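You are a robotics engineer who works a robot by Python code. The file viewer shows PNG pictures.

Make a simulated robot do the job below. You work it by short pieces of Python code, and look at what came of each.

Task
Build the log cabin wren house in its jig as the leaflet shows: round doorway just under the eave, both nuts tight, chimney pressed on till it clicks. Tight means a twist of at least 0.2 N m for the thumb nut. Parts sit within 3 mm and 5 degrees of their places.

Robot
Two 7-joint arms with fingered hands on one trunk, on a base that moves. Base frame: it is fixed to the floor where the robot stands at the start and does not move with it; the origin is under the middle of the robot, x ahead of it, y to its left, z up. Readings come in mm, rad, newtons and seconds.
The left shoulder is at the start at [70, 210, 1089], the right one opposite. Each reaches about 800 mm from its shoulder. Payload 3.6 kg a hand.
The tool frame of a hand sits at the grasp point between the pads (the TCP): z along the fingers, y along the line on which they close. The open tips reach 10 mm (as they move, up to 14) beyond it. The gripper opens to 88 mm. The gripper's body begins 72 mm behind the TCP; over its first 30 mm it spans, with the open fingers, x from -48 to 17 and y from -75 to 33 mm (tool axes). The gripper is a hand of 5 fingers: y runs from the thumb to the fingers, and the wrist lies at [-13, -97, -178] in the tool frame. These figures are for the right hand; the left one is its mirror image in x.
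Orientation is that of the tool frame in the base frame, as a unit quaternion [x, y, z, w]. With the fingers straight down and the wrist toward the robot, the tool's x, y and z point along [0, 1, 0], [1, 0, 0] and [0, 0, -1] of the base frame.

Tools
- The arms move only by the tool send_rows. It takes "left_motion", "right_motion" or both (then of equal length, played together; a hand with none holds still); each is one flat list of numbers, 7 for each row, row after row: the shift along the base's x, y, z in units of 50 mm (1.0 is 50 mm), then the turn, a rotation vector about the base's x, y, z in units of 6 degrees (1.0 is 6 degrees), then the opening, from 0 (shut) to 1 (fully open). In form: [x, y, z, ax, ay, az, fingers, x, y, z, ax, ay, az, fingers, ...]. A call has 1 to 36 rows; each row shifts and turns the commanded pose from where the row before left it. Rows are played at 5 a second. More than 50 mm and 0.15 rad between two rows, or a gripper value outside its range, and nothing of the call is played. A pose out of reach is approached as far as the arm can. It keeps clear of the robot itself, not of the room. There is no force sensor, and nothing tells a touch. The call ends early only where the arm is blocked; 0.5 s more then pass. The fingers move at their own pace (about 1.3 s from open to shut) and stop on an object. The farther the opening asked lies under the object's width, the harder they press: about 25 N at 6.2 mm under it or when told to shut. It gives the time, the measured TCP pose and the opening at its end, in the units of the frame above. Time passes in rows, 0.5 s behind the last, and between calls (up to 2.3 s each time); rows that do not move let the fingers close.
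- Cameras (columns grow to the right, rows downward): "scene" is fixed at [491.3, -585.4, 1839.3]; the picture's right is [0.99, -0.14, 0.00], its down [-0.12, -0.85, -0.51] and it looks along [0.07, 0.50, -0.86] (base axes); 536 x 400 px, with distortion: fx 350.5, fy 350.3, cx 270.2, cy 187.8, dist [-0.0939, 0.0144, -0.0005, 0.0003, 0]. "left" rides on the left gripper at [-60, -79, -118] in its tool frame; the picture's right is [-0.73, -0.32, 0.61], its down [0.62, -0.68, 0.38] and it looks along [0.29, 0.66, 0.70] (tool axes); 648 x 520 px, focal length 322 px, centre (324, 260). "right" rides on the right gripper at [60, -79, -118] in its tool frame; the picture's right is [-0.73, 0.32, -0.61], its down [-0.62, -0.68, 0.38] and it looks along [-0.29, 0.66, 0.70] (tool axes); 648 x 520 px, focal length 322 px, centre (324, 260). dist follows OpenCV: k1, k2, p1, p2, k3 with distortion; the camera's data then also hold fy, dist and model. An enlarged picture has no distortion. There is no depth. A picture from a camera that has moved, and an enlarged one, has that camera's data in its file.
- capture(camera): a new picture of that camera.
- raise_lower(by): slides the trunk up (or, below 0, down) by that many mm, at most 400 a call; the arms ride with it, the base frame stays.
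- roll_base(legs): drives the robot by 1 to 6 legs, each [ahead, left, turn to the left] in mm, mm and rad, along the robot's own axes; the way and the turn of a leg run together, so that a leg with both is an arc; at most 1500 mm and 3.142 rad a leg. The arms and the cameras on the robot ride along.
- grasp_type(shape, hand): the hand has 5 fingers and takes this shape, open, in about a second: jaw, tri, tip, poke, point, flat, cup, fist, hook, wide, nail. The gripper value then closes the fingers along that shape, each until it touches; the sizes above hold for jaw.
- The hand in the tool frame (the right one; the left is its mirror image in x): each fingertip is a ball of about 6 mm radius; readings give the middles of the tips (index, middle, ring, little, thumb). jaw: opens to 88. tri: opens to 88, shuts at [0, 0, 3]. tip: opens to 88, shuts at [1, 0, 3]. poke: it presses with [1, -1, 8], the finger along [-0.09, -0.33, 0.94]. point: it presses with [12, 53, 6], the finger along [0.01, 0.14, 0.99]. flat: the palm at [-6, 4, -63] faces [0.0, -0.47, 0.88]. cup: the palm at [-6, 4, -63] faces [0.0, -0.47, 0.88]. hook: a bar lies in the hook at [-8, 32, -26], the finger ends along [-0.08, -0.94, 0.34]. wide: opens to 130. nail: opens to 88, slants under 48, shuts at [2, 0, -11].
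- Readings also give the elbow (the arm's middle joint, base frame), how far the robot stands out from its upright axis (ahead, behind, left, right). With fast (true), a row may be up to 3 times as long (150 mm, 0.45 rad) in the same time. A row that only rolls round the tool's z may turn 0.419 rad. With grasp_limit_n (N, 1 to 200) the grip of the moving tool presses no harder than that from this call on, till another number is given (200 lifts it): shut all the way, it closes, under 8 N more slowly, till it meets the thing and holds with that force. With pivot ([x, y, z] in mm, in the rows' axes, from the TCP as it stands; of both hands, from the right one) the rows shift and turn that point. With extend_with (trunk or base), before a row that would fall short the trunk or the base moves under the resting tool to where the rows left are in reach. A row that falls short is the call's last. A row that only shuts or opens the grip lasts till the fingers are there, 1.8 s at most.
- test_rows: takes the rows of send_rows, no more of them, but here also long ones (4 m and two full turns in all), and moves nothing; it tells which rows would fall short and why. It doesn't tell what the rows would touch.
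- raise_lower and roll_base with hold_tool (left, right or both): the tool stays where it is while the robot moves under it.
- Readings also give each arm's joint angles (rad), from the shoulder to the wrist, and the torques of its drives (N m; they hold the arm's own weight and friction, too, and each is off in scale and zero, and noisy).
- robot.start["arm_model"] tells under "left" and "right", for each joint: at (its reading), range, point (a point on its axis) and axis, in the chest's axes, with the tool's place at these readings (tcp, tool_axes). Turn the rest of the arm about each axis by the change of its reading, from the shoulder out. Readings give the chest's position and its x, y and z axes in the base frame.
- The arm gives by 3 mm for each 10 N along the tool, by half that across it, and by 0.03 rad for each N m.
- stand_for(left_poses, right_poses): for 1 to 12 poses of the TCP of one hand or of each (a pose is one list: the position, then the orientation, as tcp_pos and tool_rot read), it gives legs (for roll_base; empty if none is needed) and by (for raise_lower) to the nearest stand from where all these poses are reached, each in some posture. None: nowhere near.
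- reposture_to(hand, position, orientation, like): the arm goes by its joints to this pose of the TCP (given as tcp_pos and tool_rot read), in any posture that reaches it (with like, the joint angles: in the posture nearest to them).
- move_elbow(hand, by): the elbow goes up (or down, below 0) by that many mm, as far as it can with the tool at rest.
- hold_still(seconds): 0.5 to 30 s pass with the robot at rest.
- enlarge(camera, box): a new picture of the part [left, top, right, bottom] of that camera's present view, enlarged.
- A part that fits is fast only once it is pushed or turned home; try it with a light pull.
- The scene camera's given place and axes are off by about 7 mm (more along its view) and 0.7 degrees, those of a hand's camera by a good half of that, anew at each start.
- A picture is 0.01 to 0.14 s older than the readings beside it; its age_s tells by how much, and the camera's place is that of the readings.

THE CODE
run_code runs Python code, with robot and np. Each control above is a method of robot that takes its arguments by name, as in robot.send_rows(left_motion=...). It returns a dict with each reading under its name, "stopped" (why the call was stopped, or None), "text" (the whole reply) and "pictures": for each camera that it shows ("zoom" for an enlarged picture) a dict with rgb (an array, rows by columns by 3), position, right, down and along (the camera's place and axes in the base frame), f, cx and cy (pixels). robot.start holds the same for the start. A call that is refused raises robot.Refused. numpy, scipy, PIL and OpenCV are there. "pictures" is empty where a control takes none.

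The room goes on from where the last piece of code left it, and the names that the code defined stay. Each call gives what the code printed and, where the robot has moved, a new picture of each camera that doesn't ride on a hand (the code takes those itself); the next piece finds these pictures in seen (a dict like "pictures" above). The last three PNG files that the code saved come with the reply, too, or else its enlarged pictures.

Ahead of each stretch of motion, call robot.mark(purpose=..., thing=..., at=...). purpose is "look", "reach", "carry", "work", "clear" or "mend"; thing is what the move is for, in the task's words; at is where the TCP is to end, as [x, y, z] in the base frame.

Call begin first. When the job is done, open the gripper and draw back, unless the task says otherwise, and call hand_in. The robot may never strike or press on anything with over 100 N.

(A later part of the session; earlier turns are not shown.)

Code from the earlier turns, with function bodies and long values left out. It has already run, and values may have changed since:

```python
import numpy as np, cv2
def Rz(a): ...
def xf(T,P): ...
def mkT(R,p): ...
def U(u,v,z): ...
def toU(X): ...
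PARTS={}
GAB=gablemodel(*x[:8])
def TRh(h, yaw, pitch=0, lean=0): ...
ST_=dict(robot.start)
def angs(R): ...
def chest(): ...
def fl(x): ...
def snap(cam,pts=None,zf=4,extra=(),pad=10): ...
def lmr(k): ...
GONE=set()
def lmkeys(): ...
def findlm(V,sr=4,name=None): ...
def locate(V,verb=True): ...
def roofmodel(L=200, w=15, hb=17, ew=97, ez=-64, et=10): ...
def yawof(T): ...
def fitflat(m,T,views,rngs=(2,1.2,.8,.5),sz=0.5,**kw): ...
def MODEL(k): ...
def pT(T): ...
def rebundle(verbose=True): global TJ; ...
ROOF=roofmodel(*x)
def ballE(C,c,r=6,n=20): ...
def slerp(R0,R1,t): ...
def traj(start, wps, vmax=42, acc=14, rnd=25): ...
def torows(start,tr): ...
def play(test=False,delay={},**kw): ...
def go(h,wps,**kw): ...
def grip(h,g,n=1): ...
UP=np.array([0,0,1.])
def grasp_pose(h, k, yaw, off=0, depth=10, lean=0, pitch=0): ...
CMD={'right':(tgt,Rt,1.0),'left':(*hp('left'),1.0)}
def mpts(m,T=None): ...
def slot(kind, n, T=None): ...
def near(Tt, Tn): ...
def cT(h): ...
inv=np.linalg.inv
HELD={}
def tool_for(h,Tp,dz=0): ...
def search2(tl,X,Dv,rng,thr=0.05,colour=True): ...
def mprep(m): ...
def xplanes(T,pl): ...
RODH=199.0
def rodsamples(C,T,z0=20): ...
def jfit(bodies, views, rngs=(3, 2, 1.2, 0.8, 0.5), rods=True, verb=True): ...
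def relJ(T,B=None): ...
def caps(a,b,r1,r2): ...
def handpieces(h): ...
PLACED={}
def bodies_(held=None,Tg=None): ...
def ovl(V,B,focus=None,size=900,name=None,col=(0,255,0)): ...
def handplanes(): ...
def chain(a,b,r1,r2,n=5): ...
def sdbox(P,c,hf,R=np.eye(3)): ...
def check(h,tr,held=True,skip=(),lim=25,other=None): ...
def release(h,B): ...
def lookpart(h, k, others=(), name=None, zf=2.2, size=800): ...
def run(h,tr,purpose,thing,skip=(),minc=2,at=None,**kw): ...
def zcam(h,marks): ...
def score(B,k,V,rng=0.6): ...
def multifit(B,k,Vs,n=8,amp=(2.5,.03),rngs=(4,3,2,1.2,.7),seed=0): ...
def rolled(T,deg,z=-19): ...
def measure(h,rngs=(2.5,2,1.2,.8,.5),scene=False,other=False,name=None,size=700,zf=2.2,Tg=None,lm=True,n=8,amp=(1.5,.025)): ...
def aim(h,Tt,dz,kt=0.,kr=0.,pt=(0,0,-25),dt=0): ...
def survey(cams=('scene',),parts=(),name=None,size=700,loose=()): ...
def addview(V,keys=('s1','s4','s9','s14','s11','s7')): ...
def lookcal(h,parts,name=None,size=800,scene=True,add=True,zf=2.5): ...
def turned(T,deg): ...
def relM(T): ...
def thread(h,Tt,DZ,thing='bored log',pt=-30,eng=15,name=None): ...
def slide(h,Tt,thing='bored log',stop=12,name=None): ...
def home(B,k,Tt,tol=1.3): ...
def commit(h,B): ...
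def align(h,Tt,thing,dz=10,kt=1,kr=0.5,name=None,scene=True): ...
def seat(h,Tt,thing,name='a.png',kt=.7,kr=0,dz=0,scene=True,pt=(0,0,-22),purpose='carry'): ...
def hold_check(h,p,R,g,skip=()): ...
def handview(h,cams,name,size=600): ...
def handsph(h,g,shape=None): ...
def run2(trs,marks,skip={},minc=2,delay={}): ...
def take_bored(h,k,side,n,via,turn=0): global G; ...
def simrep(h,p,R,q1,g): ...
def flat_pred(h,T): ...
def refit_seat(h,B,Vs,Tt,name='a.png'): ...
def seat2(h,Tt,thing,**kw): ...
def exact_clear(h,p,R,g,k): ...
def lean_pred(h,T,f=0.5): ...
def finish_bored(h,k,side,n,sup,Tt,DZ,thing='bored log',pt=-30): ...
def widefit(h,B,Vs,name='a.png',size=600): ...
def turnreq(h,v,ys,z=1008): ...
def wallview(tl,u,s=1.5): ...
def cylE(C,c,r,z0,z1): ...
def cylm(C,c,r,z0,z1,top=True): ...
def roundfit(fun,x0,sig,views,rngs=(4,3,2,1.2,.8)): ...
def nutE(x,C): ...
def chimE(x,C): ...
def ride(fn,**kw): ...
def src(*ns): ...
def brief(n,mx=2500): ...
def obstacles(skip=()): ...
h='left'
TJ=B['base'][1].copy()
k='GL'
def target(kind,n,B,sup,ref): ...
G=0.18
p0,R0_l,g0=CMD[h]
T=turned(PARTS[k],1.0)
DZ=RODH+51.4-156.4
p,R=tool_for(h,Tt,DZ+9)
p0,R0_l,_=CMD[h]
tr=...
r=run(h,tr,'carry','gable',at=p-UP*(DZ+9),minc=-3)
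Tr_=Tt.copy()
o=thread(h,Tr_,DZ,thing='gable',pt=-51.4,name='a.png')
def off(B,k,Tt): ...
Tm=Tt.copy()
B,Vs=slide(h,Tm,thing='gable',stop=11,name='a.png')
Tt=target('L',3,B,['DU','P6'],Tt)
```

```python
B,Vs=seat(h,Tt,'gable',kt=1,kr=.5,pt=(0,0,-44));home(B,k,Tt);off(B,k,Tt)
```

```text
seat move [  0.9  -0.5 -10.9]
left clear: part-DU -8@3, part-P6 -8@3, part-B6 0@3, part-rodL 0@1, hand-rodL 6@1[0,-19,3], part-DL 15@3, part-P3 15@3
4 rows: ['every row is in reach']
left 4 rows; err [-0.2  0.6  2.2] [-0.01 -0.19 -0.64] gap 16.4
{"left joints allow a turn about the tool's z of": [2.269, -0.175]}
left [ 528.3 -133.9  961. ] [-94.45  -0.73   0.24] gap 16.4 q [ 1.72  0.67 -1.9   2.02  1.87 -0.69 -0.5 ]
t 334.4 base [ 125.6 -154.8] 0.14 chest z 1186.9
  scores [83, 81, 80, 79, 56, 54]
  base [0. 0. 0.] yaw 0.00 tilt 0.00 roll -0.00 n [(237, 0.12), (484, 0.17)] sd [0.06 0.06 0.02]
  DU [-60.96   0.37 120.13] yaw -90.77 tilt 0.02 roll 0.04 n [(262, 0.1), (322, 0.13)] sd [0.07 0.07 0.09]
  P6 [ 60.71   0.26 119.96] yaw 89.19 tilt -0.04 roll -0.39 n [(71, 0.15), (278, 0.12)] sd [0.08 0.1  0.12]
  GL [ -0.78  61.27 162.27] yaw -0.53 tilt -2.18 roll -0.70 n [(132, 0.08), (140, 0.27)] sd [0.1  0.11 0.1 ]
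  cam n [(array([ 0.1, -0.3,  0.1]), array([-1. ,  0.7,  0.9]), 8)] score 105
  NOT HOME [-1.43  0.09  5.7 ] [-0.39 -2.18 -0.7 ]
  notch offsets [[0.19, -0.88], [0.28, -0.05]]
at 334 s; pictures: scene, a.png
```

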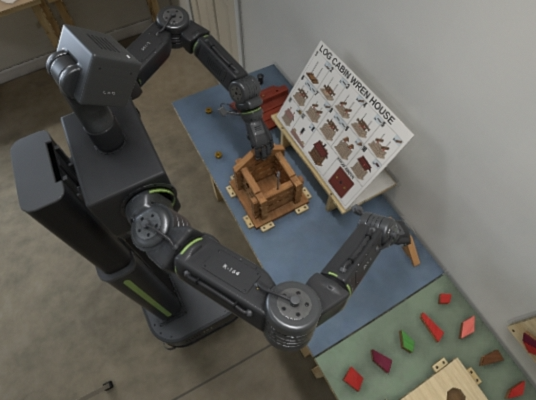

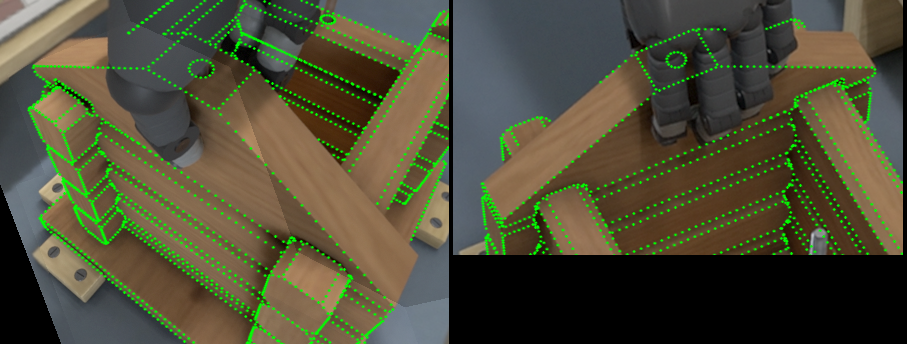

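```python
p0,R0_l,_=CMD[h]
piv=xf(Tt,[-61,0,-22]);Dr=Rz(np.radians(0.6))
p1=piv+Dr@(p0-piv);R1=Dr@R0_l
r=run(h,go(h,[(p1+UP*2.5,R1,G,3.5)],rnd=0),'mend','gable',minc=-9,at=p1)
B,Vs=measure(h,name='a.png',scene=True,n=6,size=450);home(B,k,Tt);off(B,k,Tt);print(ST_['left_fingertips'])
```

```text
left clear: part-DU -4@0, part-P6 -0@1, part-rodL -0@1, part-B6 3@0, hand-rodL 6@0[0,-19,3], part-DL 18@0, part-P3 23@0
2 rows: ['every row is in reach']
left 2 rows; err [-1.9  0.6 -0.2] [ 0.12 -0.1  -0.43] gap 17.4
{"left joints allow a turn about the tool's z of": [2.269, -0.175]}
left [ 526.6 -133.4  961.1] [-93.64  -0.6    0.14] gap 17.4 q [ 1.72  0.68 -1.91  2.02  1.87 -0.69 -0.48]
t 335.3 base [ 125.6 -154.8] 0.14 chest z 1186.9
  scores [107, 107, 107, 107, 107, 107]
  base [ 0. -0.  0.] yaw -0.00 tilt 0.00 roll -0.00 n [(239, 0.14), (486, 0.18)] sd [0.06 0.06 0.02]
  DU [-60.73  -0.52 120.16] yaw -90.62 tilt 0.00 roll -0.04 n [(261, 0.1), (322, 0.12)] sd [0.07 0.08 0.09]
  P6 [ 60.93   0.39 120.04] yaw 89.30 tilt -0.11 roll -0.38 n [(64, 0.15), (275, 0.12)] sd [0.08 0.1  0.13]
  GL [ -0.36  61.75 163.14] yaw 1.26 tilt -1.70 roll -0.12 n [(136, 0.11), (144, 0.18)] sd [0.1  0.11 0.1 ]
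  cam n [(array([-0.3,  0.2, -0.3]), array([-0.3, -0.5,  2.4]), 9)] score 104
  NOT HOME [-1.03  0.6   6.57] [ 1.4  -1.7  -0.12]
  notch offsets [[0.23, 2.04], [0.32, -0.94]]
[[-4.5, 14.0, 3.7], [9.2, 14.0, 2.9], [23.4, 12.8, 0.4], [35.8, 11.1, -10.1], [-0.3, -15.9, 2.2]]
at 335 s; pictures: scene, a.png
```

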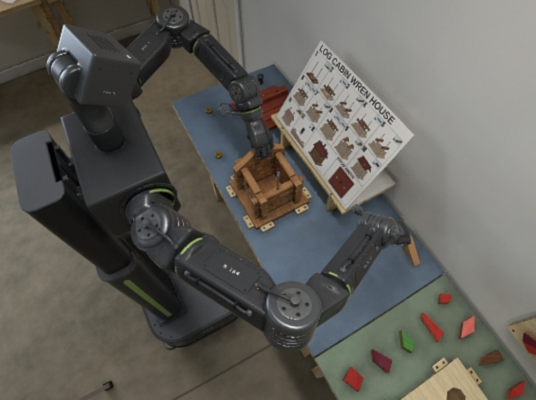

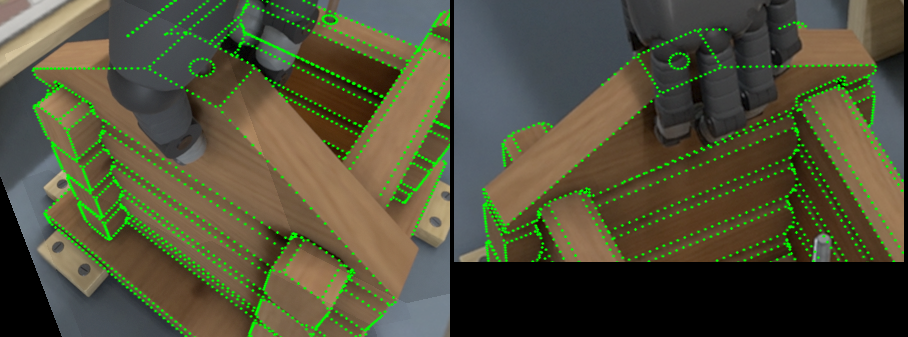

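```python
Tt=target('L',3,B,['DU','P6'],Tt)
p,R=aim(h,Tt,7.0,kt=.5,kr=0,pt=(0,0,-44));print(toU(p-CMD[h][0]).round(1),angs(R))
r=run(h,go(h,[(p,R,G,3)],rnd=0),'mend','gable',minc=-9,at=p-UP*7)
B,Vs=measure(h,name='a.png',scene=True,n=6,size=450);Tt=target('L',3,B,['DU','P6'],Tt);home(B,k,Tt);off(B,k,Tt)
```

```text
target [  0.77  60.8  156.56] yaw 0.47 tilt 0.00 roll 0.00
[ 0.3 -0.7  0.5] [-94.0232352   -0.79922922  -0.79500648]
left clear: part-DU -3@0, part-P6 -0@0, part-rodL 0@0, part-B6 4@0, hand-rodL 6@2[0,-19,3], part-DL 19@0, part-P3 23@2
3 rows: ['every row is in reach']
left 3 rows; err [-0.9 -0.   1.3] [-0.03 -0.09 -0.06] gap 17.4
{"left joints allow a turn about the tool's z of": [2.094, -0.175]}
left [ 527.9 -134.6  963.1] [-94.09  -0.82  -0.7 ] gap 17.4 q [ 1.72  0.67 -1.91  2.01  1.9  -0.69 -0.51]
t 336.5 base [ 125.6 -154.8] 0.14 chest z 1191.1
  scores [115, 115, 115, 115, 115, 32]
  base [ 0. -0.  0.] yaw -0.00 tilt 0.00 roll -0.00 n [(239, 0.12), (482, 0.18)] sd [0.06 0.06 0.02]
  DU [-60.88  -0.52 120.13] yaw -90.58 tilt -0.03 roll 0.02 n [(262, 0.1), (326, 0.13)] sd [0.07 0.07 0.09]
  P6 [ 60.93   0.33 119.93] yaw 89.28 tilt -0.03 roll -0.41 n [(71, 0.1), (277, 0.11)] sd [0.08 0.09 0.12]
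  GL [-4.0000e-02  6.1690e+01  1.6329e+02] yaw 0.27 tilt -0.59 roll -1.22 n [(141, 0.07), (150, 0.24)] sd [0.1  0.11 0.1 ]
  cam n [(array([0.4, 0.1, 0.8]), array([-0.6,  0. ,  0.9]), 9)] score 115
  target [  0.73  60.76 156.44] yaw 0.43 tilt 0.00 roll 0.00
  NOT HOME [-0.8   0.8   6.86] [-0.14 -0.59 -1.22]
  notch offsets [[-0.35, -0.28], [-0.34, 0.0]]
at 337 s; pictures: scene, a.png
```

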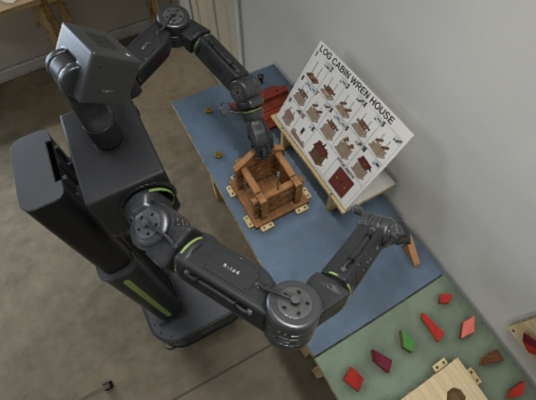

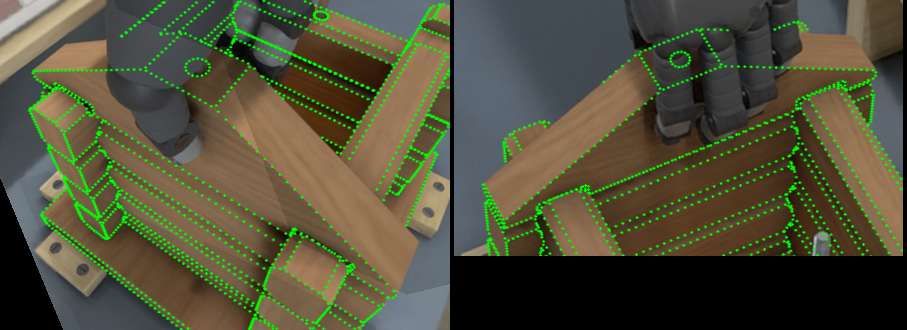

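```python
p0,R0_l,_=CMD[h]
r=run(h,go(h,[(p0+U(0.2,0,-7),R0_l,G,3)],rnd=0),'carry','gable',minc=-9)
B,Vs=measure(h,name='a.png',scene=True,n=6,size=450);home(B,k,Tt);off(B,k,Tt)
```

```text
left clear: part-DU -9@2, part-P6 -8@2, part-B6 -1@2, part-rodL 0@2, hand-rodL 4@2[-1,1,-85], part-DL 14@2, part-P3 15@2, hand-B6 22@2[0,-19,3]
3 rows: ['every row is in reach']
left 3 rows; err [-1.3  1.3  2.3] [-0.03 -0.09 -0.18] gap 16.6
{"left joints allow a turn about the tool's z of": [2.269, -0.175]}
left [ 527.7 -133.4  957.1] [-94.2   -0.82  -0.7 ] gap 16.6 q [ 1.7   0.66 -1.92  2.    1.89 -0.68 -0.52]
t 337.8 base [ 125.6 -154.8] 0.14 chest z 1191.1
  scores [91, 91, 91, 91, 91, 61]
  base [0. 0. 0.] yaw 0.00 tilt 0.00 roll 0.00 n [(239, 0.12), (483, 0.18)] sd [0.06 0.06 0.02]
  DU [-60.9   -0.49 120.14] yaw -90.50 tilt -0.02 roll 0.06 n [(264, 0.1), (328, 0.12)] sd [0.07 0.07 0.09]
  P6 [ 61.02   0.19 119.93] yaw 89.32 tilt -0.07 roll -0.43 n [(75, 0.16), (284, 0.11)] sd [0.08 0.09 0.12]
  GL [  0.63  61.41 157.72] yaw 0.52 tilt 0.03 roll -0.57 n [(114, 0.07), (111, 0.16)] sd [0.1  0.11 0.1 ]
  cam n [(array([-0.5, -0.2,  1.3]), array([ 0. , -0.4,  0.9]), 9)] score 88
  home [-0.15  0.51  1.28] [ 0.12  0.03 -0.57]
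  notch offsets [[-0.17, 0.2], [-0.17, -0.06]]
at 338 s; pictures: scene, a.png
```

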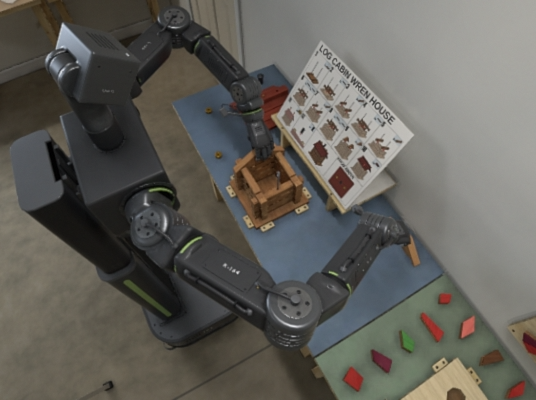

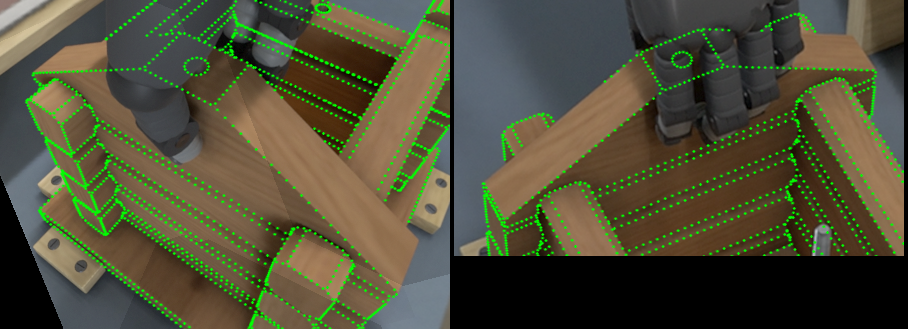

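```python
commit(h,B)
brief('roofmodel',1500)
p0,R0_l,_=CMD['left']
pr,Rr=grasp_pose('left','roof',-90,off=7,depth=8);print(toU(pr).round(1),angs(Rr))
tl=grip('left',0.34)+traj((p0,R0_l,.34),[(p0+UP*85,R0_l,.36,22),(U(590,20,1040),Rr,.45,40),(pr+UP*60,Rr,.47,30)],rnd=14)
pg,Rg=grasp_pose('right','GR',0,off=7,depth=13);print(toU(pg).round(1),angs(Rg));Rg=TRh('right',-5)
trr=go('right',[(pg+U(-25,0,75),Rg,.35,25),(pg+U(-1,0,32),Rg,.35,12)],rnd=15)
r=run2({'left':tl,'right':trr},('clear','gable',tl[-1][0]),skip={'left':['GL']},delay={'right':6},minc=1)
if r:e,V=lookpart('right','GR',[],name='a.png',zf=1.6);print(ST_['right_fingertips'])
```

```text
roofmodel (L=200, w=15, hb=17, ew=97, ez=-64, et=10) : =Ed, ew ez, et - ew ez w hb w 0 w 0 w, hb ew, ez ew, ez et - =pr pr =y, z Ed append + NULL|self L 2 / y, z L 2 / y, z () (-1, 1) =s (0, 2, 3, 4, 6) =i, Ed append + NULL|self s, L * 2 / pr, i () s, L * 2 / pr, i 1 + () () Ed circ + NULL s 61 * 0 0 4.15 () += =Ed (-1, 1) s y z =s, w w =y 0 hb 8 - =z, s L * 2 / y, z =z =y =s =Pc (-1, 1) =t, Pc append + NULL|self (-1, 1) s y z =s, w hb ew, ez ew, ez et - w, hb et - =y, z s, L * 2 / t, y * z =z =y =s () np array + NULL|self Ed float () Pc RET; =z =y =s =z =y =s 

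[690.4 144.3 874.1] [-88.00366047   0.           0.        ]
[ 821.2 -549.8  839.2] [-6.63628319  0.          0.        ]
left clear: hand-rodL 4@0[-1,1,-85], hand-B6 22@0[0,-19,3]
right clear: hand-GR 8@15[0,-19,3], hand-wall 9@15[-9,42,-28]
18 rows: ['every row is in reach']
left 18 rows; err [-0.7 -0.3  0.4] [-0.09  0.13 -0.62] gap 40.5
right 18 rows; err [-1.4  1.2  1.2] [ 0.26  0.02 -0.31] gap 30.6
{"left joints allow a turn about the tool's z of": [0.175, -1.047], "right joints allow a turn about the tool's z of": [1.047, 0.0]}
left [689.7 144.  934.5] [-88.63  -0.09  -0.13] gap 40.5 q [ 1.52  0.87 -1.75  1.09  2.31 -1.25 -1.51]
right [ 818.8 -548.7  872.4] [-5.31  0.05  0.25] gap 30.6 q [ 1.47  0.7  -1.98  0.78  1.7  -0.55  0.25]
t 343.4 base [ 125.6 -154.8] 0.14 chest z 1190.6
true tool - cmd [-1.81  0.48  1.43] [ 0.22  0.   -0.32] part moved [ 0.02  0.02 -0.  ]
[[5.1, 21.8, 3.5], [-10.3, 20.8, 3.1], [-23.4, 22.0, 0.1], [-34.7, 23.3, -12.2], [-0.2, -21.7, 3.6]]
at 343 s; pictures: scene, a.png
```

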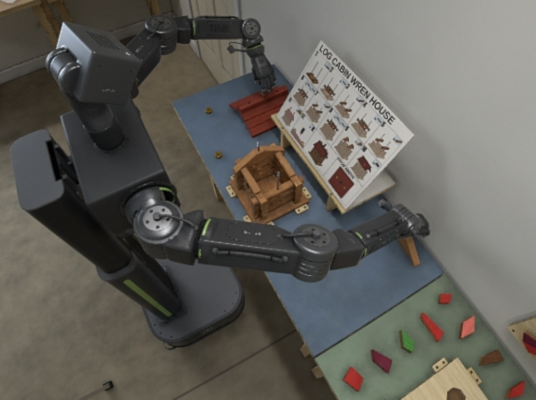

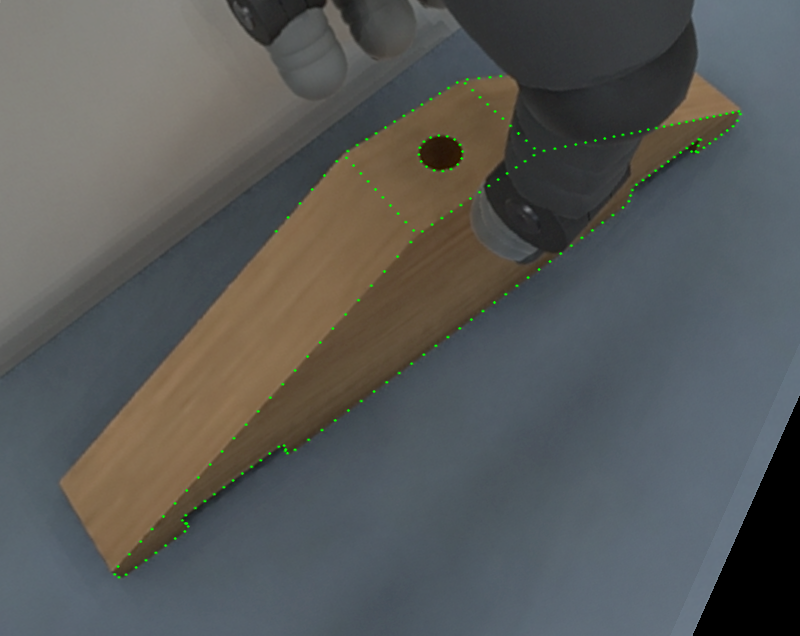

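```python
h='right';k='GR';pc=pg-e*[1,1,.7]*.7
r=run(h,go(h,[(pc,Rg,.35,12)],rnd=0),'reach','gable',minc=1)
e2,V=lookpart(h,k,[])
if r and abs(toU(CMD[h][0]+e2-pg)[0])<2.5:
    r=play(right=grip(h,G),grasp_limit_n=14);print(ST_['right_fingertips'])
    T=turned(PARTS[k],-2.0);T[2,3]-=e2[2];HELD[h]=(k,inv(cT(h))@T);GONE.add(k)
    Tt=target('R',3,bodies_(),['DU','P6'],turned(PARTS[k],95))
    p,R=tool_for(h,Tt,DZ+9);p0,R0_r,_=CMD[h];print(toU(p).round(1),angs(R))
    tr=go(h,[(p0+U(-3,0,45),R0_r,G,25),(U(680,-560,960),slerp(R0_r,R,.2),G,42),(U(545,-470,1050),slerp(R0_r,R,.6),G,42),(U(530,-340,1085),slerp(R0_r,R,.92),G,42),(p+UP*14,R,G,25),(p,R,G,10)],rnd=20)
    r=run(h,tr,'carry','gable',at=p-UP*(DZ+9),minc=-3)
    if r:B,Vs=measure(h,name='a.png',scene=True,n=8,size=600)
```

```text
right clear: hand-GR 2@3[0,-19,3], hand-wall 6@3[-9,42,-28]
4 rows: ['every row is in reach']
right 4 rows; err [-1.2 -0.6  1.3] [ 0.26  0.02 -0.31] gap 30.6
{"right joints allow a turn about the tool's z of": [0.0, 0.0]}
right [ 821.3 -550.8  839.8] [-5.31  0.05  0.25] gap 30.6 q [ 1.36  0.64 -1.9   0.64  1.76 -0.52  0.13]
t 344.7 base [ 125.6 -154.8] 0.14 chest z 1190.6
true tool - cmd [-1.15 -0.15  0.66] [ 0.23 -0.1  -0.35] part moved [ 0.01 -0.02  0.  ]
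right 1 rows; err [-1.2 -0.7  0.9] [ 0.26  0.02 -0.31] gap 19.8
{"right joints allow a turn about the tool's z of": [0.0, 0.0]}
[[5.5, 16.3, 3.5], [-8.7, 15.0, 3.0], [-22.7, 12.2, 0.8], [-34.6, 13.4, -11.3], [0.9, -13.7, 2.1]]
  target [ -0.5  -61.29 156.41] yaw 0.36 tilt 0.00 roll 0.00
[ 526.1 -254.9 1063.3] [ 9.41259259e+01 -2.66101962e-04  6.28202813e-05]
right clear: part-table 5@0, hand-wall 8@0[-9,42,-28], part-rodR 15@20
21 rows: ['every row is in reach']
right 21 rows; err [-1.6  0.2  1.8] [ 0.15  0.21 -0.17] gap 18.8
{"right joints allow a turn about the tool's z of": [3.491, -1.222]}
right [ 524.6 -254.7 1065.1] [93.96 -0.16  0.2 ] gap 18.8 q [ 1.96  0.96 -1.83  2.08  2.18 -0.98 -0.68]
t 351.5 base [ 125.6 -154.8] 0.14 chest z 1185.6
  scores [114, 114, 114, 91, 80, 80, 34, 33]
  base [0. 0. 0.] yaw -0.00 tilt 0.00 roll 0.00 n [(276, 0.14), (385, 0.22)] sd [0.07 0.06 0.02]
  P6 [ 60.95   0.32 119.92] yaw 89.33 tilt -0.14 roll -0.41 n [(157, 0.14), (49, 0.16)] sd [0.14 0.13 0.25]
  GL [  0.46  60.9  157.52] yaw 0.52 tilt 0.02 roll -0.08 n [(98, 0.09), (128, 0.09)] sd [0.11 0.19 0.22]
  GR [ -2.15 -59.66 261.26] yaw 179.81 tilt -0.06 roll -0.02 n [(142, 0.08), (105, 0.09)] sd [0.1  0.18 0.2 ]
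  cam n [(array([0.3, 1.1, 0.3]), array([2.4, 1.9, 0.6]), 7)] score 114
at 352 s; pictures: scene, a.png
```

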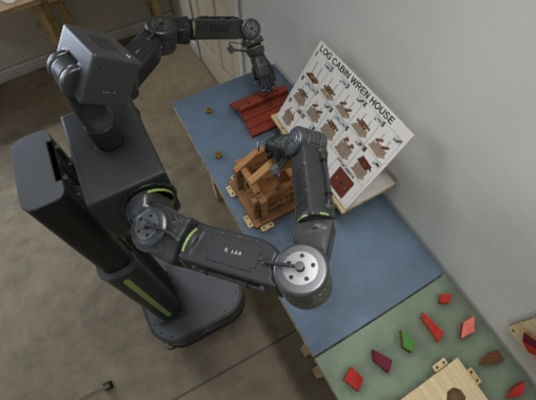

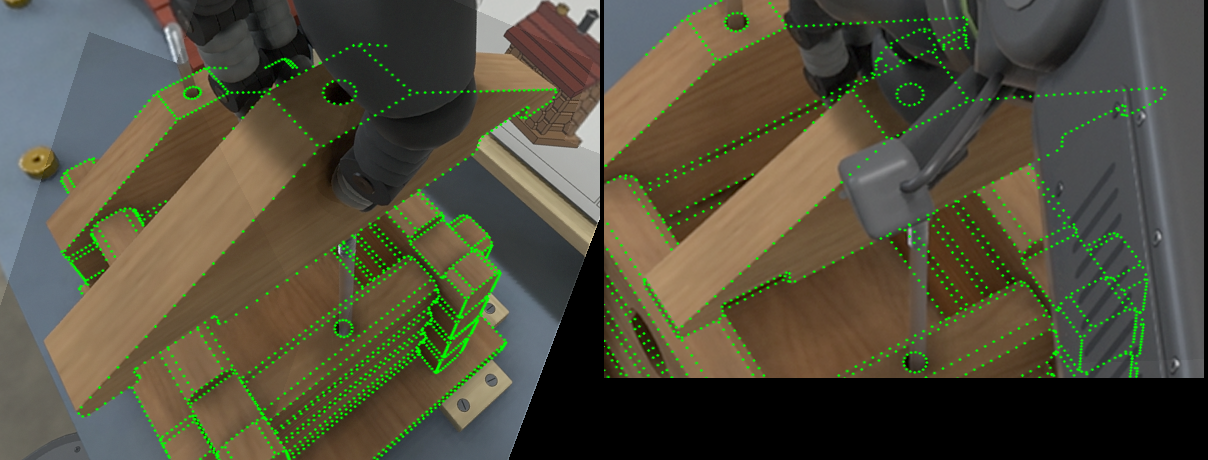

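```python
print(GAB[0].reshape(-1,3).min(0),GAB[0].reshape(-1,3).max(0))
Tt=target('R',3,B,['DU','P6'],Tt);Tt[2,3]+=1;Tr_=Tt.copy();Tr_[:2,3]=slot('R',3)[:2,3]
p,R=aim(h,Tr_,DZ,kt=1,kr=1,pt=(0,0,-52))
r=run(h,go(h,[(p+UP*4,R,G,8),(p-UP*3,R,G,3),(p-UP*15,R,G,6)],rnd=1),'carry','gable',at=p-UP*DZ)
B,Vs=measure(h,name='a.png',scene=True,n=5,size=500)
eh=B[k][1][2,3]-(Tt[2,3]+DZ-15);print('height error',eh)
if abs(eh)<3:
    Tt=target('R',3,B,['DU','P6'],Tt);Tt[2,3]+=1
    B,Vs=slide(h,Tt,thing='gable',stop=10,name='a.png');Tt=target('R',3,B,['DU','P6'],Tt);Tt[2,3]+=1;off(B,k,Tt)
```

```text
[-87.81658265 -10.939722   -51.30795316] [87.81658265 10.939722    0.        ]
  target [ -0.61 -61.31 156.43] yaw 0.47 tilt 0.00 roll 0.00
right clear: part-rodR 13@2, hand-rodR 16@5[0,-19,3]
6 rows: ['every row is in reach']
right 6 rows; err [-1.2 -1.1  1.6] [ 0.18  0.39 -0.28] gap 18.8
{"right joints allow a turn about the tool's z of": [3.665, -1.396]}
right [ 527.1 -257.3 1040.1] [94.54 -0.19  0.31] gap 18.8 q [ 1.9   0.96 -1.85  2.08  2.13 -0.94 -0.71]
t 353.2 base [ 125.6 -154.8] 0.14 chest z 1185.6
  scores [113, 113, 113, 113, 113]
  base [ 0. -0.  0.] yaw 0.00 tilt 0.00 roll 0.00 n [(253, 0.12), (359, 0.21)] sd [0.07 0.06 0.02]
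  P6 [ 60.98   0.44 119.85] yaw 89.37 tilt -0.14 roll -0.44 n [(135, 0.14), (43, 0.18)] sd [0.18 0.14 0.24]
  GL [  0.42  60.79 157.59] yaw 0.48 tilt 0.02 roll -0.15 n [(109, 0.07), (125, 0.1)] sd [0.1  0.19 0.2 ]
  GR [-7.0000e-02 -6.0890e+01  2.3612e+02] yaw 179.91 tilt -0.11 roll -0.03 n [(140, 0.09), (100, 0.1)] sd [0.1  0.18 0.2 ]
  cam n [(array([ 0.1, -0.7,  0.1]), array([1. , 1.1, 0.2]), 8)] score 113
height error -0.31086168192950936
  target [ -0.52 -61.21 156.35] yaw 0.47 tilt 0.00 roll 0.00
right clear: part-P6 0@6, part-rodR 0@6, part-DU 1@6, hand-rodR 8@2[0,-19,3], part-B4 11@6
7 rows: ['every row is in reach']
right 7 rows; err [-1.6 -0.3  0.5] [-0.06  0.19 -0.19] gap 18.8
{"right joints allow a turn about the tool's z of": [3.491, -2.443]}
right [ 526.4 -256.7  970.2] [9.524e+01 1.100e-01 3.000e-02] gap 18.8 q [ 1.76  0.95 -1.93  2.08  2.01 -0.82 -0.77]
t 355.0 base [ 125.6 -154.8] 0.14 chest z 1187.3
  scores [130, 130, 130, 130, 129]
  base [ 0. -0.  0.] yaw -0.00 tilt 0.00 roll 0.00 n [(288, 0.14), (376, 0.22)] sd [0.07 0.06 0.02]
  P6 [ 61.07   0.37 119.97] yaw 89.31 tilt -0.02 roll -0.39 n [(74, 0.1), (43, 0.14)] sd [0.13 0.17 0.24]
  GL [  0.41  60.64 157.69] yaw 0.50 tilt -0.00 roll -0.08 n [(91, 0.17), (160, 0.08)] sd [0.11 0.15 0.14]
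  GR [ -0.4  -61.84 167.47] yaw -179.26 tilt 0.16 roll 0.13 n [(146, 0.08), (104, 0.13)] sd [0.1  0.17 0.21]
  cam n [(array([-1. , -0.3,  0.3]), array([ 0.8, -1. ,  0.7]), 7)] score 129
  target [ -0.53 -61.26 156.56] yaw 0.49 tilt 0.00 roll 0.00
  notch offsets [[-0.2, 1.01], [-0.19, 0.54]]
at 355 s; pictures: scene, a.png
```

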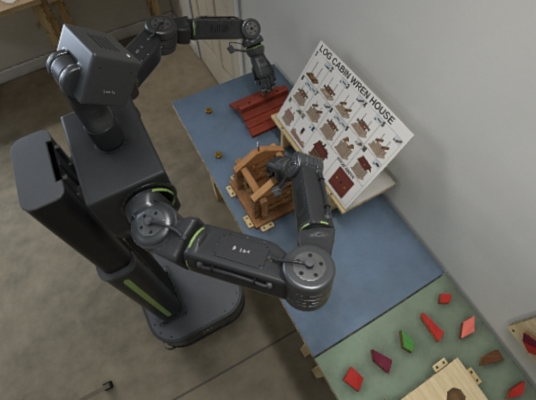

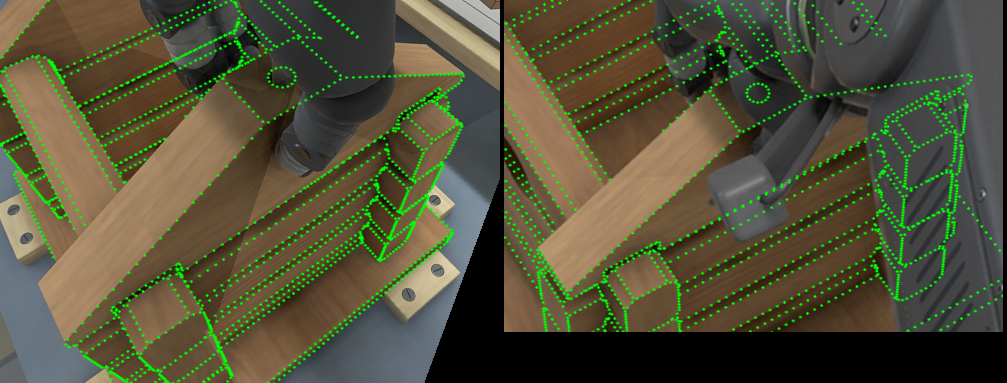

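```python
Tt[2,3]=PLACED['GL'][2,3]
B,Vs=seat(h,Tt,'gable',kt=1,kr=.5,pt=(0,0,-44));home(B,k,Tt);off(B,k,Tt)
```

```text
seat move [-0.1  0.8 -9.7]
right clear: part-DU -7@3, part-P6 -6@3, part-rodR 0@0, part-B4 1@3, hand-rodR 7@0[0,-19,3], part-P3 16@3, part-DL 16@3
4 rows: ['every row is in reach']
right 4 rows; err [-1.1  1.1  3.4] [-0.05 -0.21  0.14] gap 19.0
{"right joints allow a turn about the tool's z of": [3.491, -2.443]}
right [ 526.8 -254.5  963.4] [ 9.535e+01  5.000e-02 -2.200e-01] gap 19.0 q [ 1.77  0.94 -1.96  2.08  2.01 -0.79 -0.77]
t 356.4 base [ 125.6 -154.8] 0.14 chest z 1187.4
  scores [89, 89, 85, 57, 41, 39]
  base [0. 0. 0.] yaw -0.00 tilt 0.00 roll -0.00 n [(300, 0.15), (353, 0.22)] sd [0.07 0.06 0.02]
  P6 [6.1730e+01 9.0000e-02 1.2008e+02] yaw 89.66 tilt -0.01 roll -0.37 n [(72, 0.11), (48, 0.12)] sd [0.12 0.17 0.24]
  GL [  0.52  60.56 157.57] yaw 0.44 tilt 0.04 roll -0.01 n [(90, 0.13), (163, 0.1)] sd [0.11 0.15 0.14]
  GR [ -0.87 -60.56 162.35] yaw -179.14 tilt 2.14 roll 0.31 n [(136, 0.07), (97, 0.12)] sd [0.1  0.17 0.21]
  cam n [(array([-1. , -0.9,  0.7]), array([ 0.5,  1.2, -0.4]), 8)] score 120
  NOT HOME [ 0.49 -0.65  4.63] [0.32 2.14 0.31]
  notch offsets [[-1.19, -0.08], [-1.11, -0.76]]
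at 356 s; pictures: scene, a.png
```

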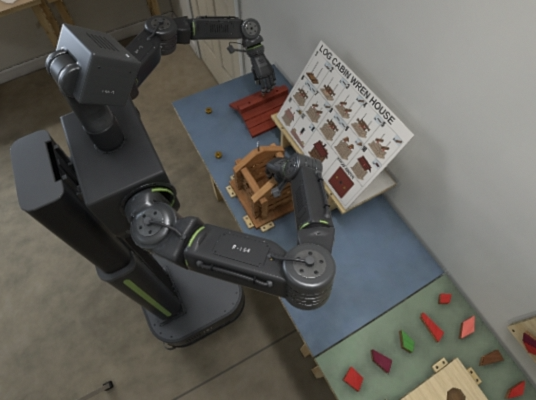

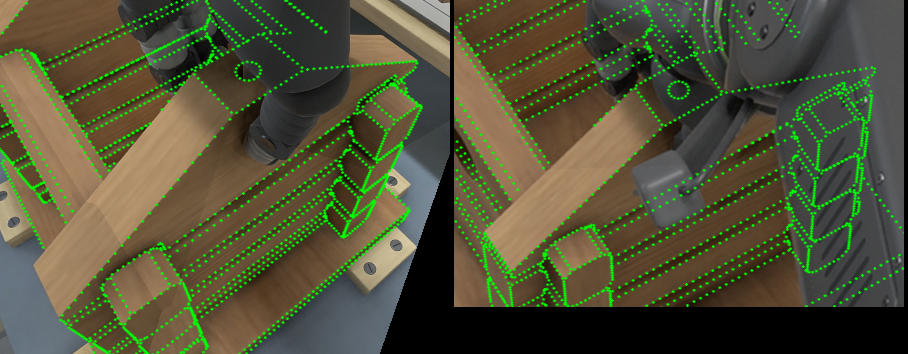

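```python
p0,R0_r,_=CMD[h]
p1=p0+U(-0.3,-0.5,3.5)
r=run(h,go(h,[(p1,R0_r,G,3.5)],rnd=0),'mend','gable',minc=-9,at=p0)
B,Vs=measure(h,name='a.png',scene=True,n=6,size=450);Tt=target('R',3,B,['DU','P6'],Tt);Tt[2,3]=PLACED['GL'][2,3];home(B,k,Tt);off(B,k,Tt);print(ST_['right_fingertips'])
```

```text
right clear: part-DU -4@0, part-P6 -1@0, part-rodR -0@1, part-B4 3@0, hand-rodR 7@0[0,-19,3], part-DL 19@0, part-P3 23@0
2 rows: ['every row is in reach']
right 2 rows; err [-1.   1.3  0.4] [ 0.11  0.11 -0.33] gap 19.4
{"right joints allow a turn about the tool's z of": [3.491, -2.443]}
right [ 526.6 -254.8  963.9] [ 9.488e+01 -1.400e-01  9.000e-02] gap 19.4 q [ 1.77  0.94 -1.96  2.08  2.01 -0.79 -0.77]
t 357.1 base [ 125.6 -154.8] 0.14 chest z 1187.3
  scores [119, 118, 118, 118, 118, 118]
  base [-0. -0. -0.] yaw 0.00 tilt 0.00 roll 0.00 n [(298, 0.15), (361, 0.23)] sd [0.07 0.06 0.02]
  P6 [6.1740e+01 6.0000e-02 1.2007e+02] yaw 89.66 tilt -0.01 roll -0.36 n [(74, 0.11), (46, 0.12)] sd [0.13 0.17 0.24]
  GL [  0.49  60.53 157.59] yaw 0.42 tilt 0.02 roll -0.03 n [(93, 0.15), (163, 0.09)] sd [0.11 0.15 0.14]
  GR [ -1.   -60.73 162.66] yaw -179.26 tilt 2.14 roll 0.22 n [(137, 0.07), (98, 0.11)] sd [0.09 0.19 0.23]
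  cam n [(array([-1.1, -0.9,  0.4]), array([ 1.5, -0.3,  0.9]), 8)] score 117
  target [  0.3  -61.38 156.62] yaw 0.33 tilt 0.00 roll 0.00
  NOT HOME [ 1.46 -0.61  4.94] [0.37 2.14 0.22]
  notch offsets [[-0.23, -0.05], [-0.14, -0.85]]
[[4.9, 14.8, 3.2], [-10.0, 14.0, 1.7], [-23.2, 14.3, 0.1], [-34.9, 13.0, -9.2], [-0.2, -15.2, 2.5]]
at 357 s; pictures: scene, a.png
```

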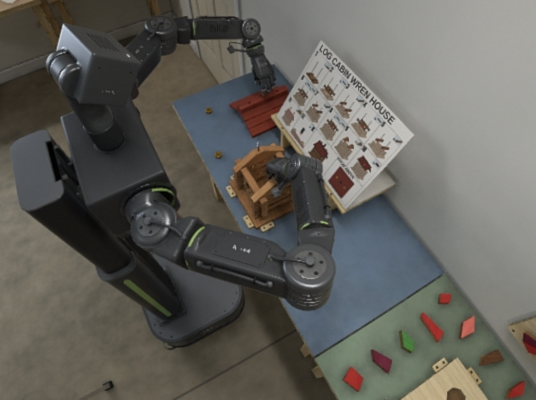

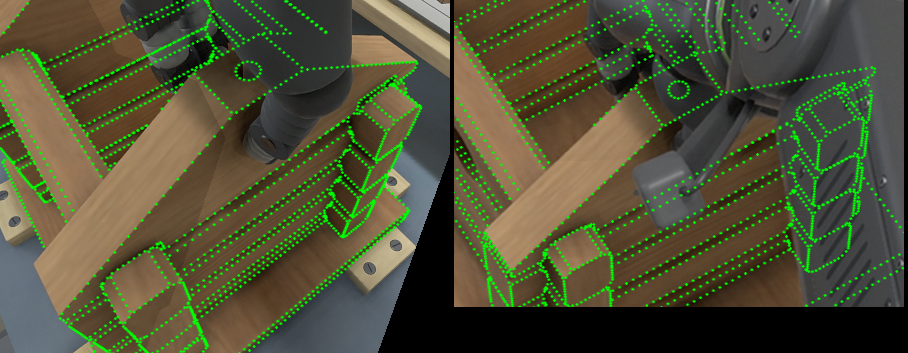

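```python
Ta=Tt.copy();Ta[:3,3]+=U(-0.3,-0.2,0)
p,R=aim(h,Ta,6.8,kt=.7,kr=0,pt=(0,0,-44));print(toU(p-CMD[h][0]).round(1),angs(R))
r=run(h,go(h,[(p,R,G,3)],rnd=0),'mend','gable',minc=-9,at=p-UP*7)
B,Vs=measure(h,name='a.png',scene=True,n=6,size=450);Tt=target('R',3,B,['DU','P6'],Tt);Tt[2,3]=PLACED['GL'][2,3];home(B,k,Tt)
if off(B,k,Tt)<0.65:
    p0,R0_r,_=CMD[h];dz=B[k][1][2,3]-Tt[2,3]
    r=run(h,go(h,[(p0-UP*(dz+.3),R0_r,G,3)],rnd=0),'carry','gable',minc=-10)
    B,Vs=measure(h,name='a.png',scene=True,n=6,size=450);home(B,k,Tt);off(B,k,Tt)
```

```text
[ 0.2 -0.6  2. ] [94.83409741 -0.12842693  1.48330858]
right clear: part-DU -4@0, part-P6 -1@0, part-rodR -0@0, part-B4 3@0, hand-rodR 7@3[-9,19,3], part-DL 19@0, part-P3 23@0
4 rows: ['every row is in reach']
right 4 rows; err [-2.1  0.4  1.6] [ 0.01  0.25 -0.29] gap 19.3
{"right joints allow a turn about the tool's z of": [3.491, -2.269]}
right [ 525.7 -256.3  967.1] [94.54 -0.16  1.73] gap 19.3 q [ 1.76  0.93 -1.94  2.06  2.04 -0.82 -0.77]
t 358.4 base [ 125.6 -154.8] 0.14 chest z 1187.4
  scores [126, 126, 126, 126, 126, 126]
  base [0. 0. 0.] yaw 0.00 tilt 0.00 roll -0.00 n [(285, 0.14), (364, 0.23)] sd [0.07 0.06 0.02]
  P6 [ 61.3    0.18 120.01] yaw 89.59 tilt 0.00 roll -0.40 n [(75, 0.08), (48, 0.19)] sd [0.13 0.17 0.24]
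  GL [  0.47  60.56 157.63] yaw 0.42 tilt 0.00 roll -0.02 n [(92, 0.14), (159, 0.11)] sd [0.11 0.15 0.14]
  GR [ -0.71 -61.52 164.49] yaw -179.97 tilt 0.02 roll -0.14 n [(142, 0.06), (106, 0.14)] sd [0.1  0.18 0.22]
  cam n [(array([-0.3, -0.8,  0.4]), array([0.4, 1.4, 1.9]), 8)] score 126
  target [-2.0000e-02 -6.1360e+01  1.5664e+02] yaw 0.40 tilt 0.00 roll 0.00
  NOT HOME [0.82 0.23 6.77] [-0.4   0.02 -0.14]
  notch offsets [[0.81, -0.3], [0.81, 0.55]]
at 358 s; pictures: scene, a.png
```

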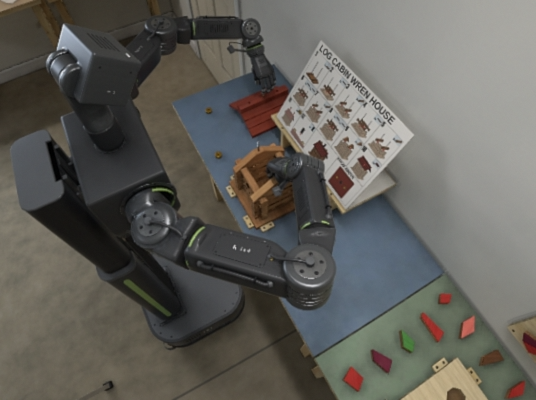

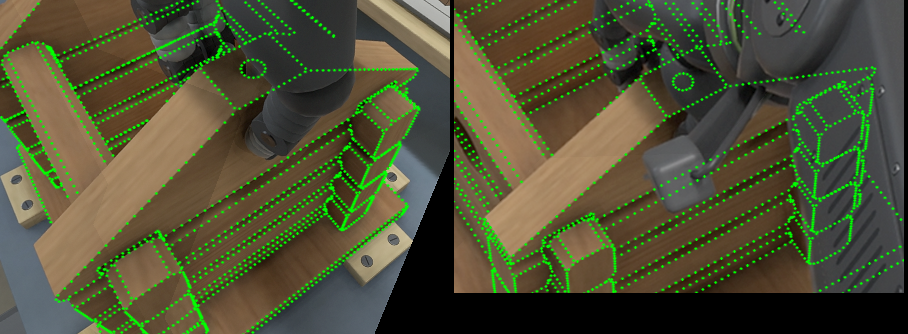

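```python
p0,R0_r,_=CMD[h]
r=run(h,go(h,[(p0+U(0.5,0.1,-7),R0_r,G,3)],rnd=0),'carry','gable',minc=-10)
B,Vs=measure(h,name='a.png',scene=True,n=6,size=450);home(B,k,Tt);off(B,k,Tt)
```

```text
right clear: part-DU -7@2, part-P6 -6@2, part-rodR -0@0, part-B4 1@2, hand-rodR 7@0[-9,19,3], part-P3 16@2, part-DL 16@2
3 rows: ['every row is in reach']
right 3 rows; err [-1.8  1.1  1.8] [ 0.01  0.25 -0.29] gap 19.3
{"right joints allow a turn about the tool's z of": [3.491, -2.269]}
right [ 526.5 -255.6  960.3] [94.54 -0.16  1.73] gap 19.3 q [ 1.74  0.93 -1.95  2.06  2.03 -0.8  -0.78]
t 359.3 base [ 125.6 -154.8] 0.14 chest z 1187.4
  scores [103, 102, 102, 102, 102, 87]
  base [ 0. -0.  0.] yaw -0.00 tilt 0.00 roll -0.00 n [(299, 0.14), (363, 0.22)] sd [0.07 0.06 0.02]
  P6 [ 61.3    0.2  119.98] yaw 89.64 tilt -0.00 roll -0.39 n [(73, 0.09), (53, 0.14)] sd [0.12 0.17 0.24]
  GL [  0.49  60.63 157.62] yaw 0.39 tilt 0.01 roll -0.02 n [(100, 0.15), (164, 0.1)] sd [0.11 0.14 0.13]
  GR [  0.21 -61.16 158.22] yaw 179.97 tilt -0.00 roll -0.06 n [(116, 0.05), (90, 0.08)] sd [0.09 0.19 0.23]
  cam n [(array([-0.4, -0.9, -0.8]), array([ 0.4, -0.2,  0.2]), 8)] score 101
  home [-0.08 -0.12  0.5 ] [-0.47 -0.   -0.06]
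  notch offsets [[-0.08, -0.66], [-0.08, 0.33]]
at 359 s; pictures: scene, a.png
```

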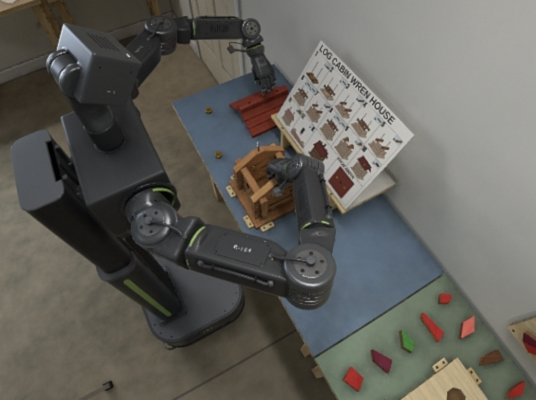

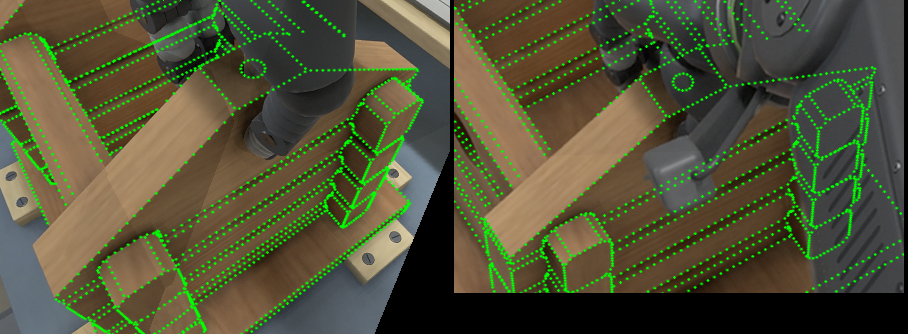

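```python
commit(h,B)
p0,R0_r,_=CMD['right'];Rk=TRh('right',88)
tr=grip('right',0.34)+traj((p0,R0_r,.34),[(p0+UP*82,R0_r,.36,22),(U(525,-410,1035),Rk,.36,35)],rnd=14)
r=run('right',tr,'clear','gable',skip=['GR'],minc=1)
h='left';k='roof'
B,Vs=survey(('scene','right'),name='b.png',size=550);TJ=B['base'][1].copy()
e,V=lookpart(h,k,[],name='a.png',zf=1.6,size=900)
E_=ROOF[0];print(np.unique(E_[:40].reshape(-1,3).round(1),axis=0)[:30])
```

```text
right clear: hand-rodR 7@0[-9,19,3]
12 rows: ['every row is in reach']
right 12 rows; err [-0.9 -0.3  1.4] [ 0.05  0.22 -0.24] gap 31.5
{"right joints allow a turn about the tool's z of": [1.571, -0.873]}
right [ 524.1 -410.3 1036.4] [ 8.776e+01 -4.000e-02  2.300e-01] gap 31.5 q [ 1.89  1.38 -1.84  2.02  2.18 -1.2  -0.99]
t 363.1 base [ 125.6 -154.8] 0.14 chest z 1188.6
  GL [  0.47  60.7  157.56] yaw 0.32 tilt 0.06 roll -0.06 n [(173, 0.07), (173, 0.12)] sd [0.1  0.15 0.13]
  GR [ -0.44 -60.82 157.86] yaw -179.83 tilt -0.05 roll 0.25 n [(170, 0.08), (125, 0.12)] sd [0.1  0.16 0.19]
true tool - cmd [-0.19  0.01  1.38] [-0.19  0.1  -0.61] part moved [-0.   -0.04 -0.  ]
[[-104.8  -96.   -81.5]
 [-104.8  -96.   -68.2]
 [-104.8  -15.1  -22.2]
 [-104.8  -15.1    0. ]
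 [-104.8   15.1  -22.2]
 [-104.8   15.1    0. ]
 [-104.8   96.   -81.5]
 [-104.8   96.   -68.2]
 [ -65.2    0.     0. ]
 [ -64.9   -1.6    0. ]
 [ -64.9    1.6    0. ]
 [ -64.    -3.     0. ]
 [ -64.     3.     0. ]
 [ -62.6   -3.9    0. ]
 [ -62.6    3.9    0. ]
 [ -61.    -4.2    0. ]
 [ -61.     4.2    0. ]
 [ -59.4   -3.9    0. ]
 [ -59.4    3.9    0. ]
 [ -58.    -3.     0. ]
 [ -58.     3.     0. ]
 [ -57.1   -1.6    0. ]
 [ -57.1    1.6    0. ]
 [ -56.8    0.     0. ]
 [  58.     3.     0. ]
 [  59.4    3.9    0. ]
 [  61.     4.2    0. ]
 [  62.6    3.9    0. ]
 [  64.     3.     0. ]
 [  64.9    1.6    0. ]]
at 363 s; pictures: scene, b.png, a.png
```

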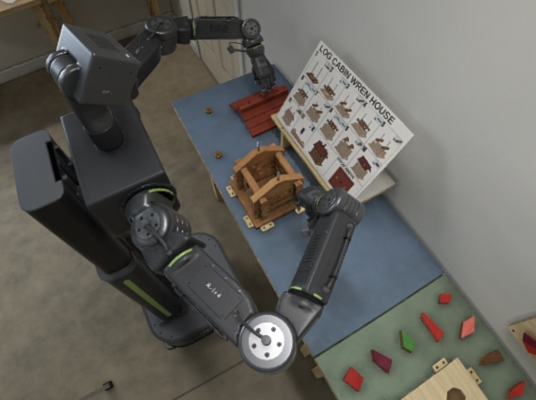

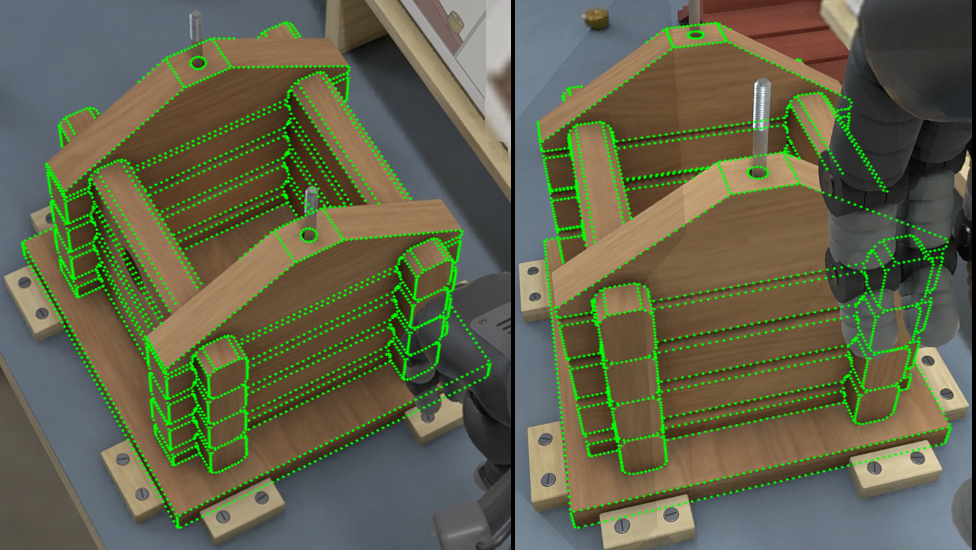

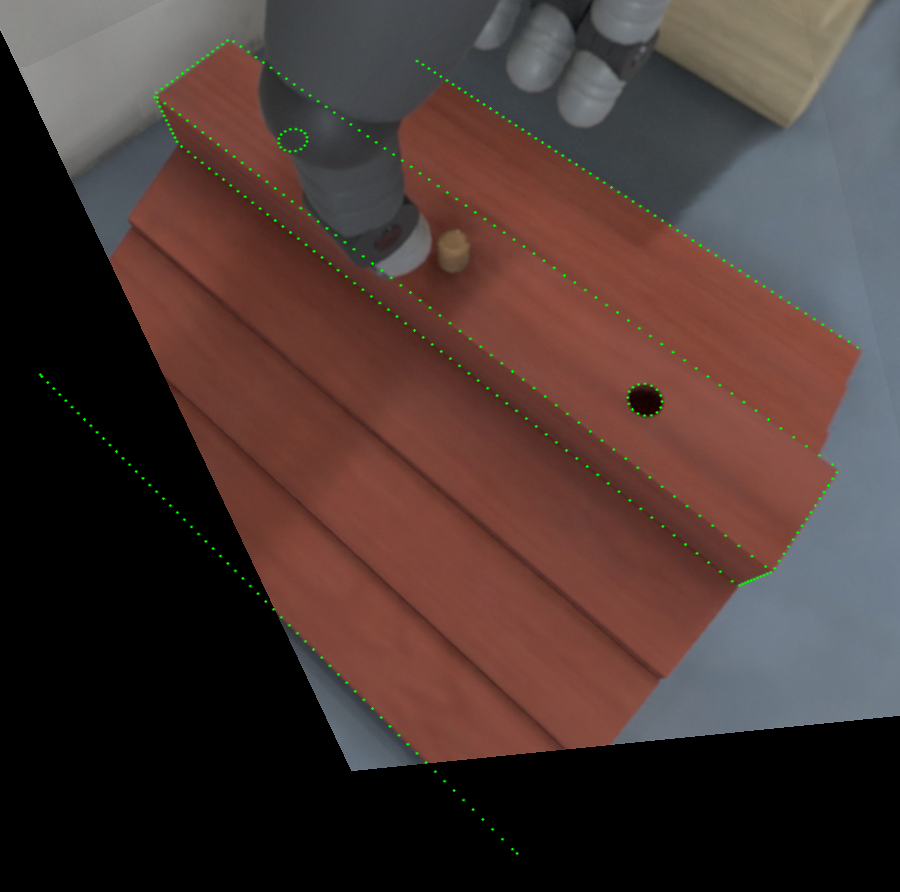

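```python
pr,Rr=grasp_pose(h,k,-90,off=5.5,depth=11.5);Rr=TRh(h,-89.5);pc=pr-e*.7
r=run(h,go(h,[(pc+UP*26,Rr,.47,20),(pc,Rr,.46,10)],rnd=4),'reach','roof',minc=-1)
if r:
    e2,V=lookpart(h,k,[],name='a.png',zf=1.6);print(toU(CMD[h][0]+e2-pr).round(1),ST_['left_joint torques'])
```

```text
left clear: hand-roof 4@5[0,-19,3]
6 rows: ['every row is in reach']
left 6 rows; err [-1.   0.4  1.3] [ 0.04  0.23 -0.05] gap 40.5
{"left joints allow a turn about the tool's z of": [0.175, -0.873]}
left [691.1 144.8 871. ] [-8.955e+01  4.000e-02 -2.300e-01] gap 40.5 q [ 1.4   0.79 -1.76  0.96  2.34 -1.21 -1.64]
t 364.8 base [ 125.6 -154.8] 0.14 chest z 1188.7
true tool - cmd [-0.1   0.96  2.29] [0.   0.29 0.05] part moved [ 0.06 -0.13  0.02]
[0.  1.  1.3] [11.81, 1.48, 5.05, -1.27, 0.52, 0.02, 0.18]
at 365 s; pictures: scene, a.png
```

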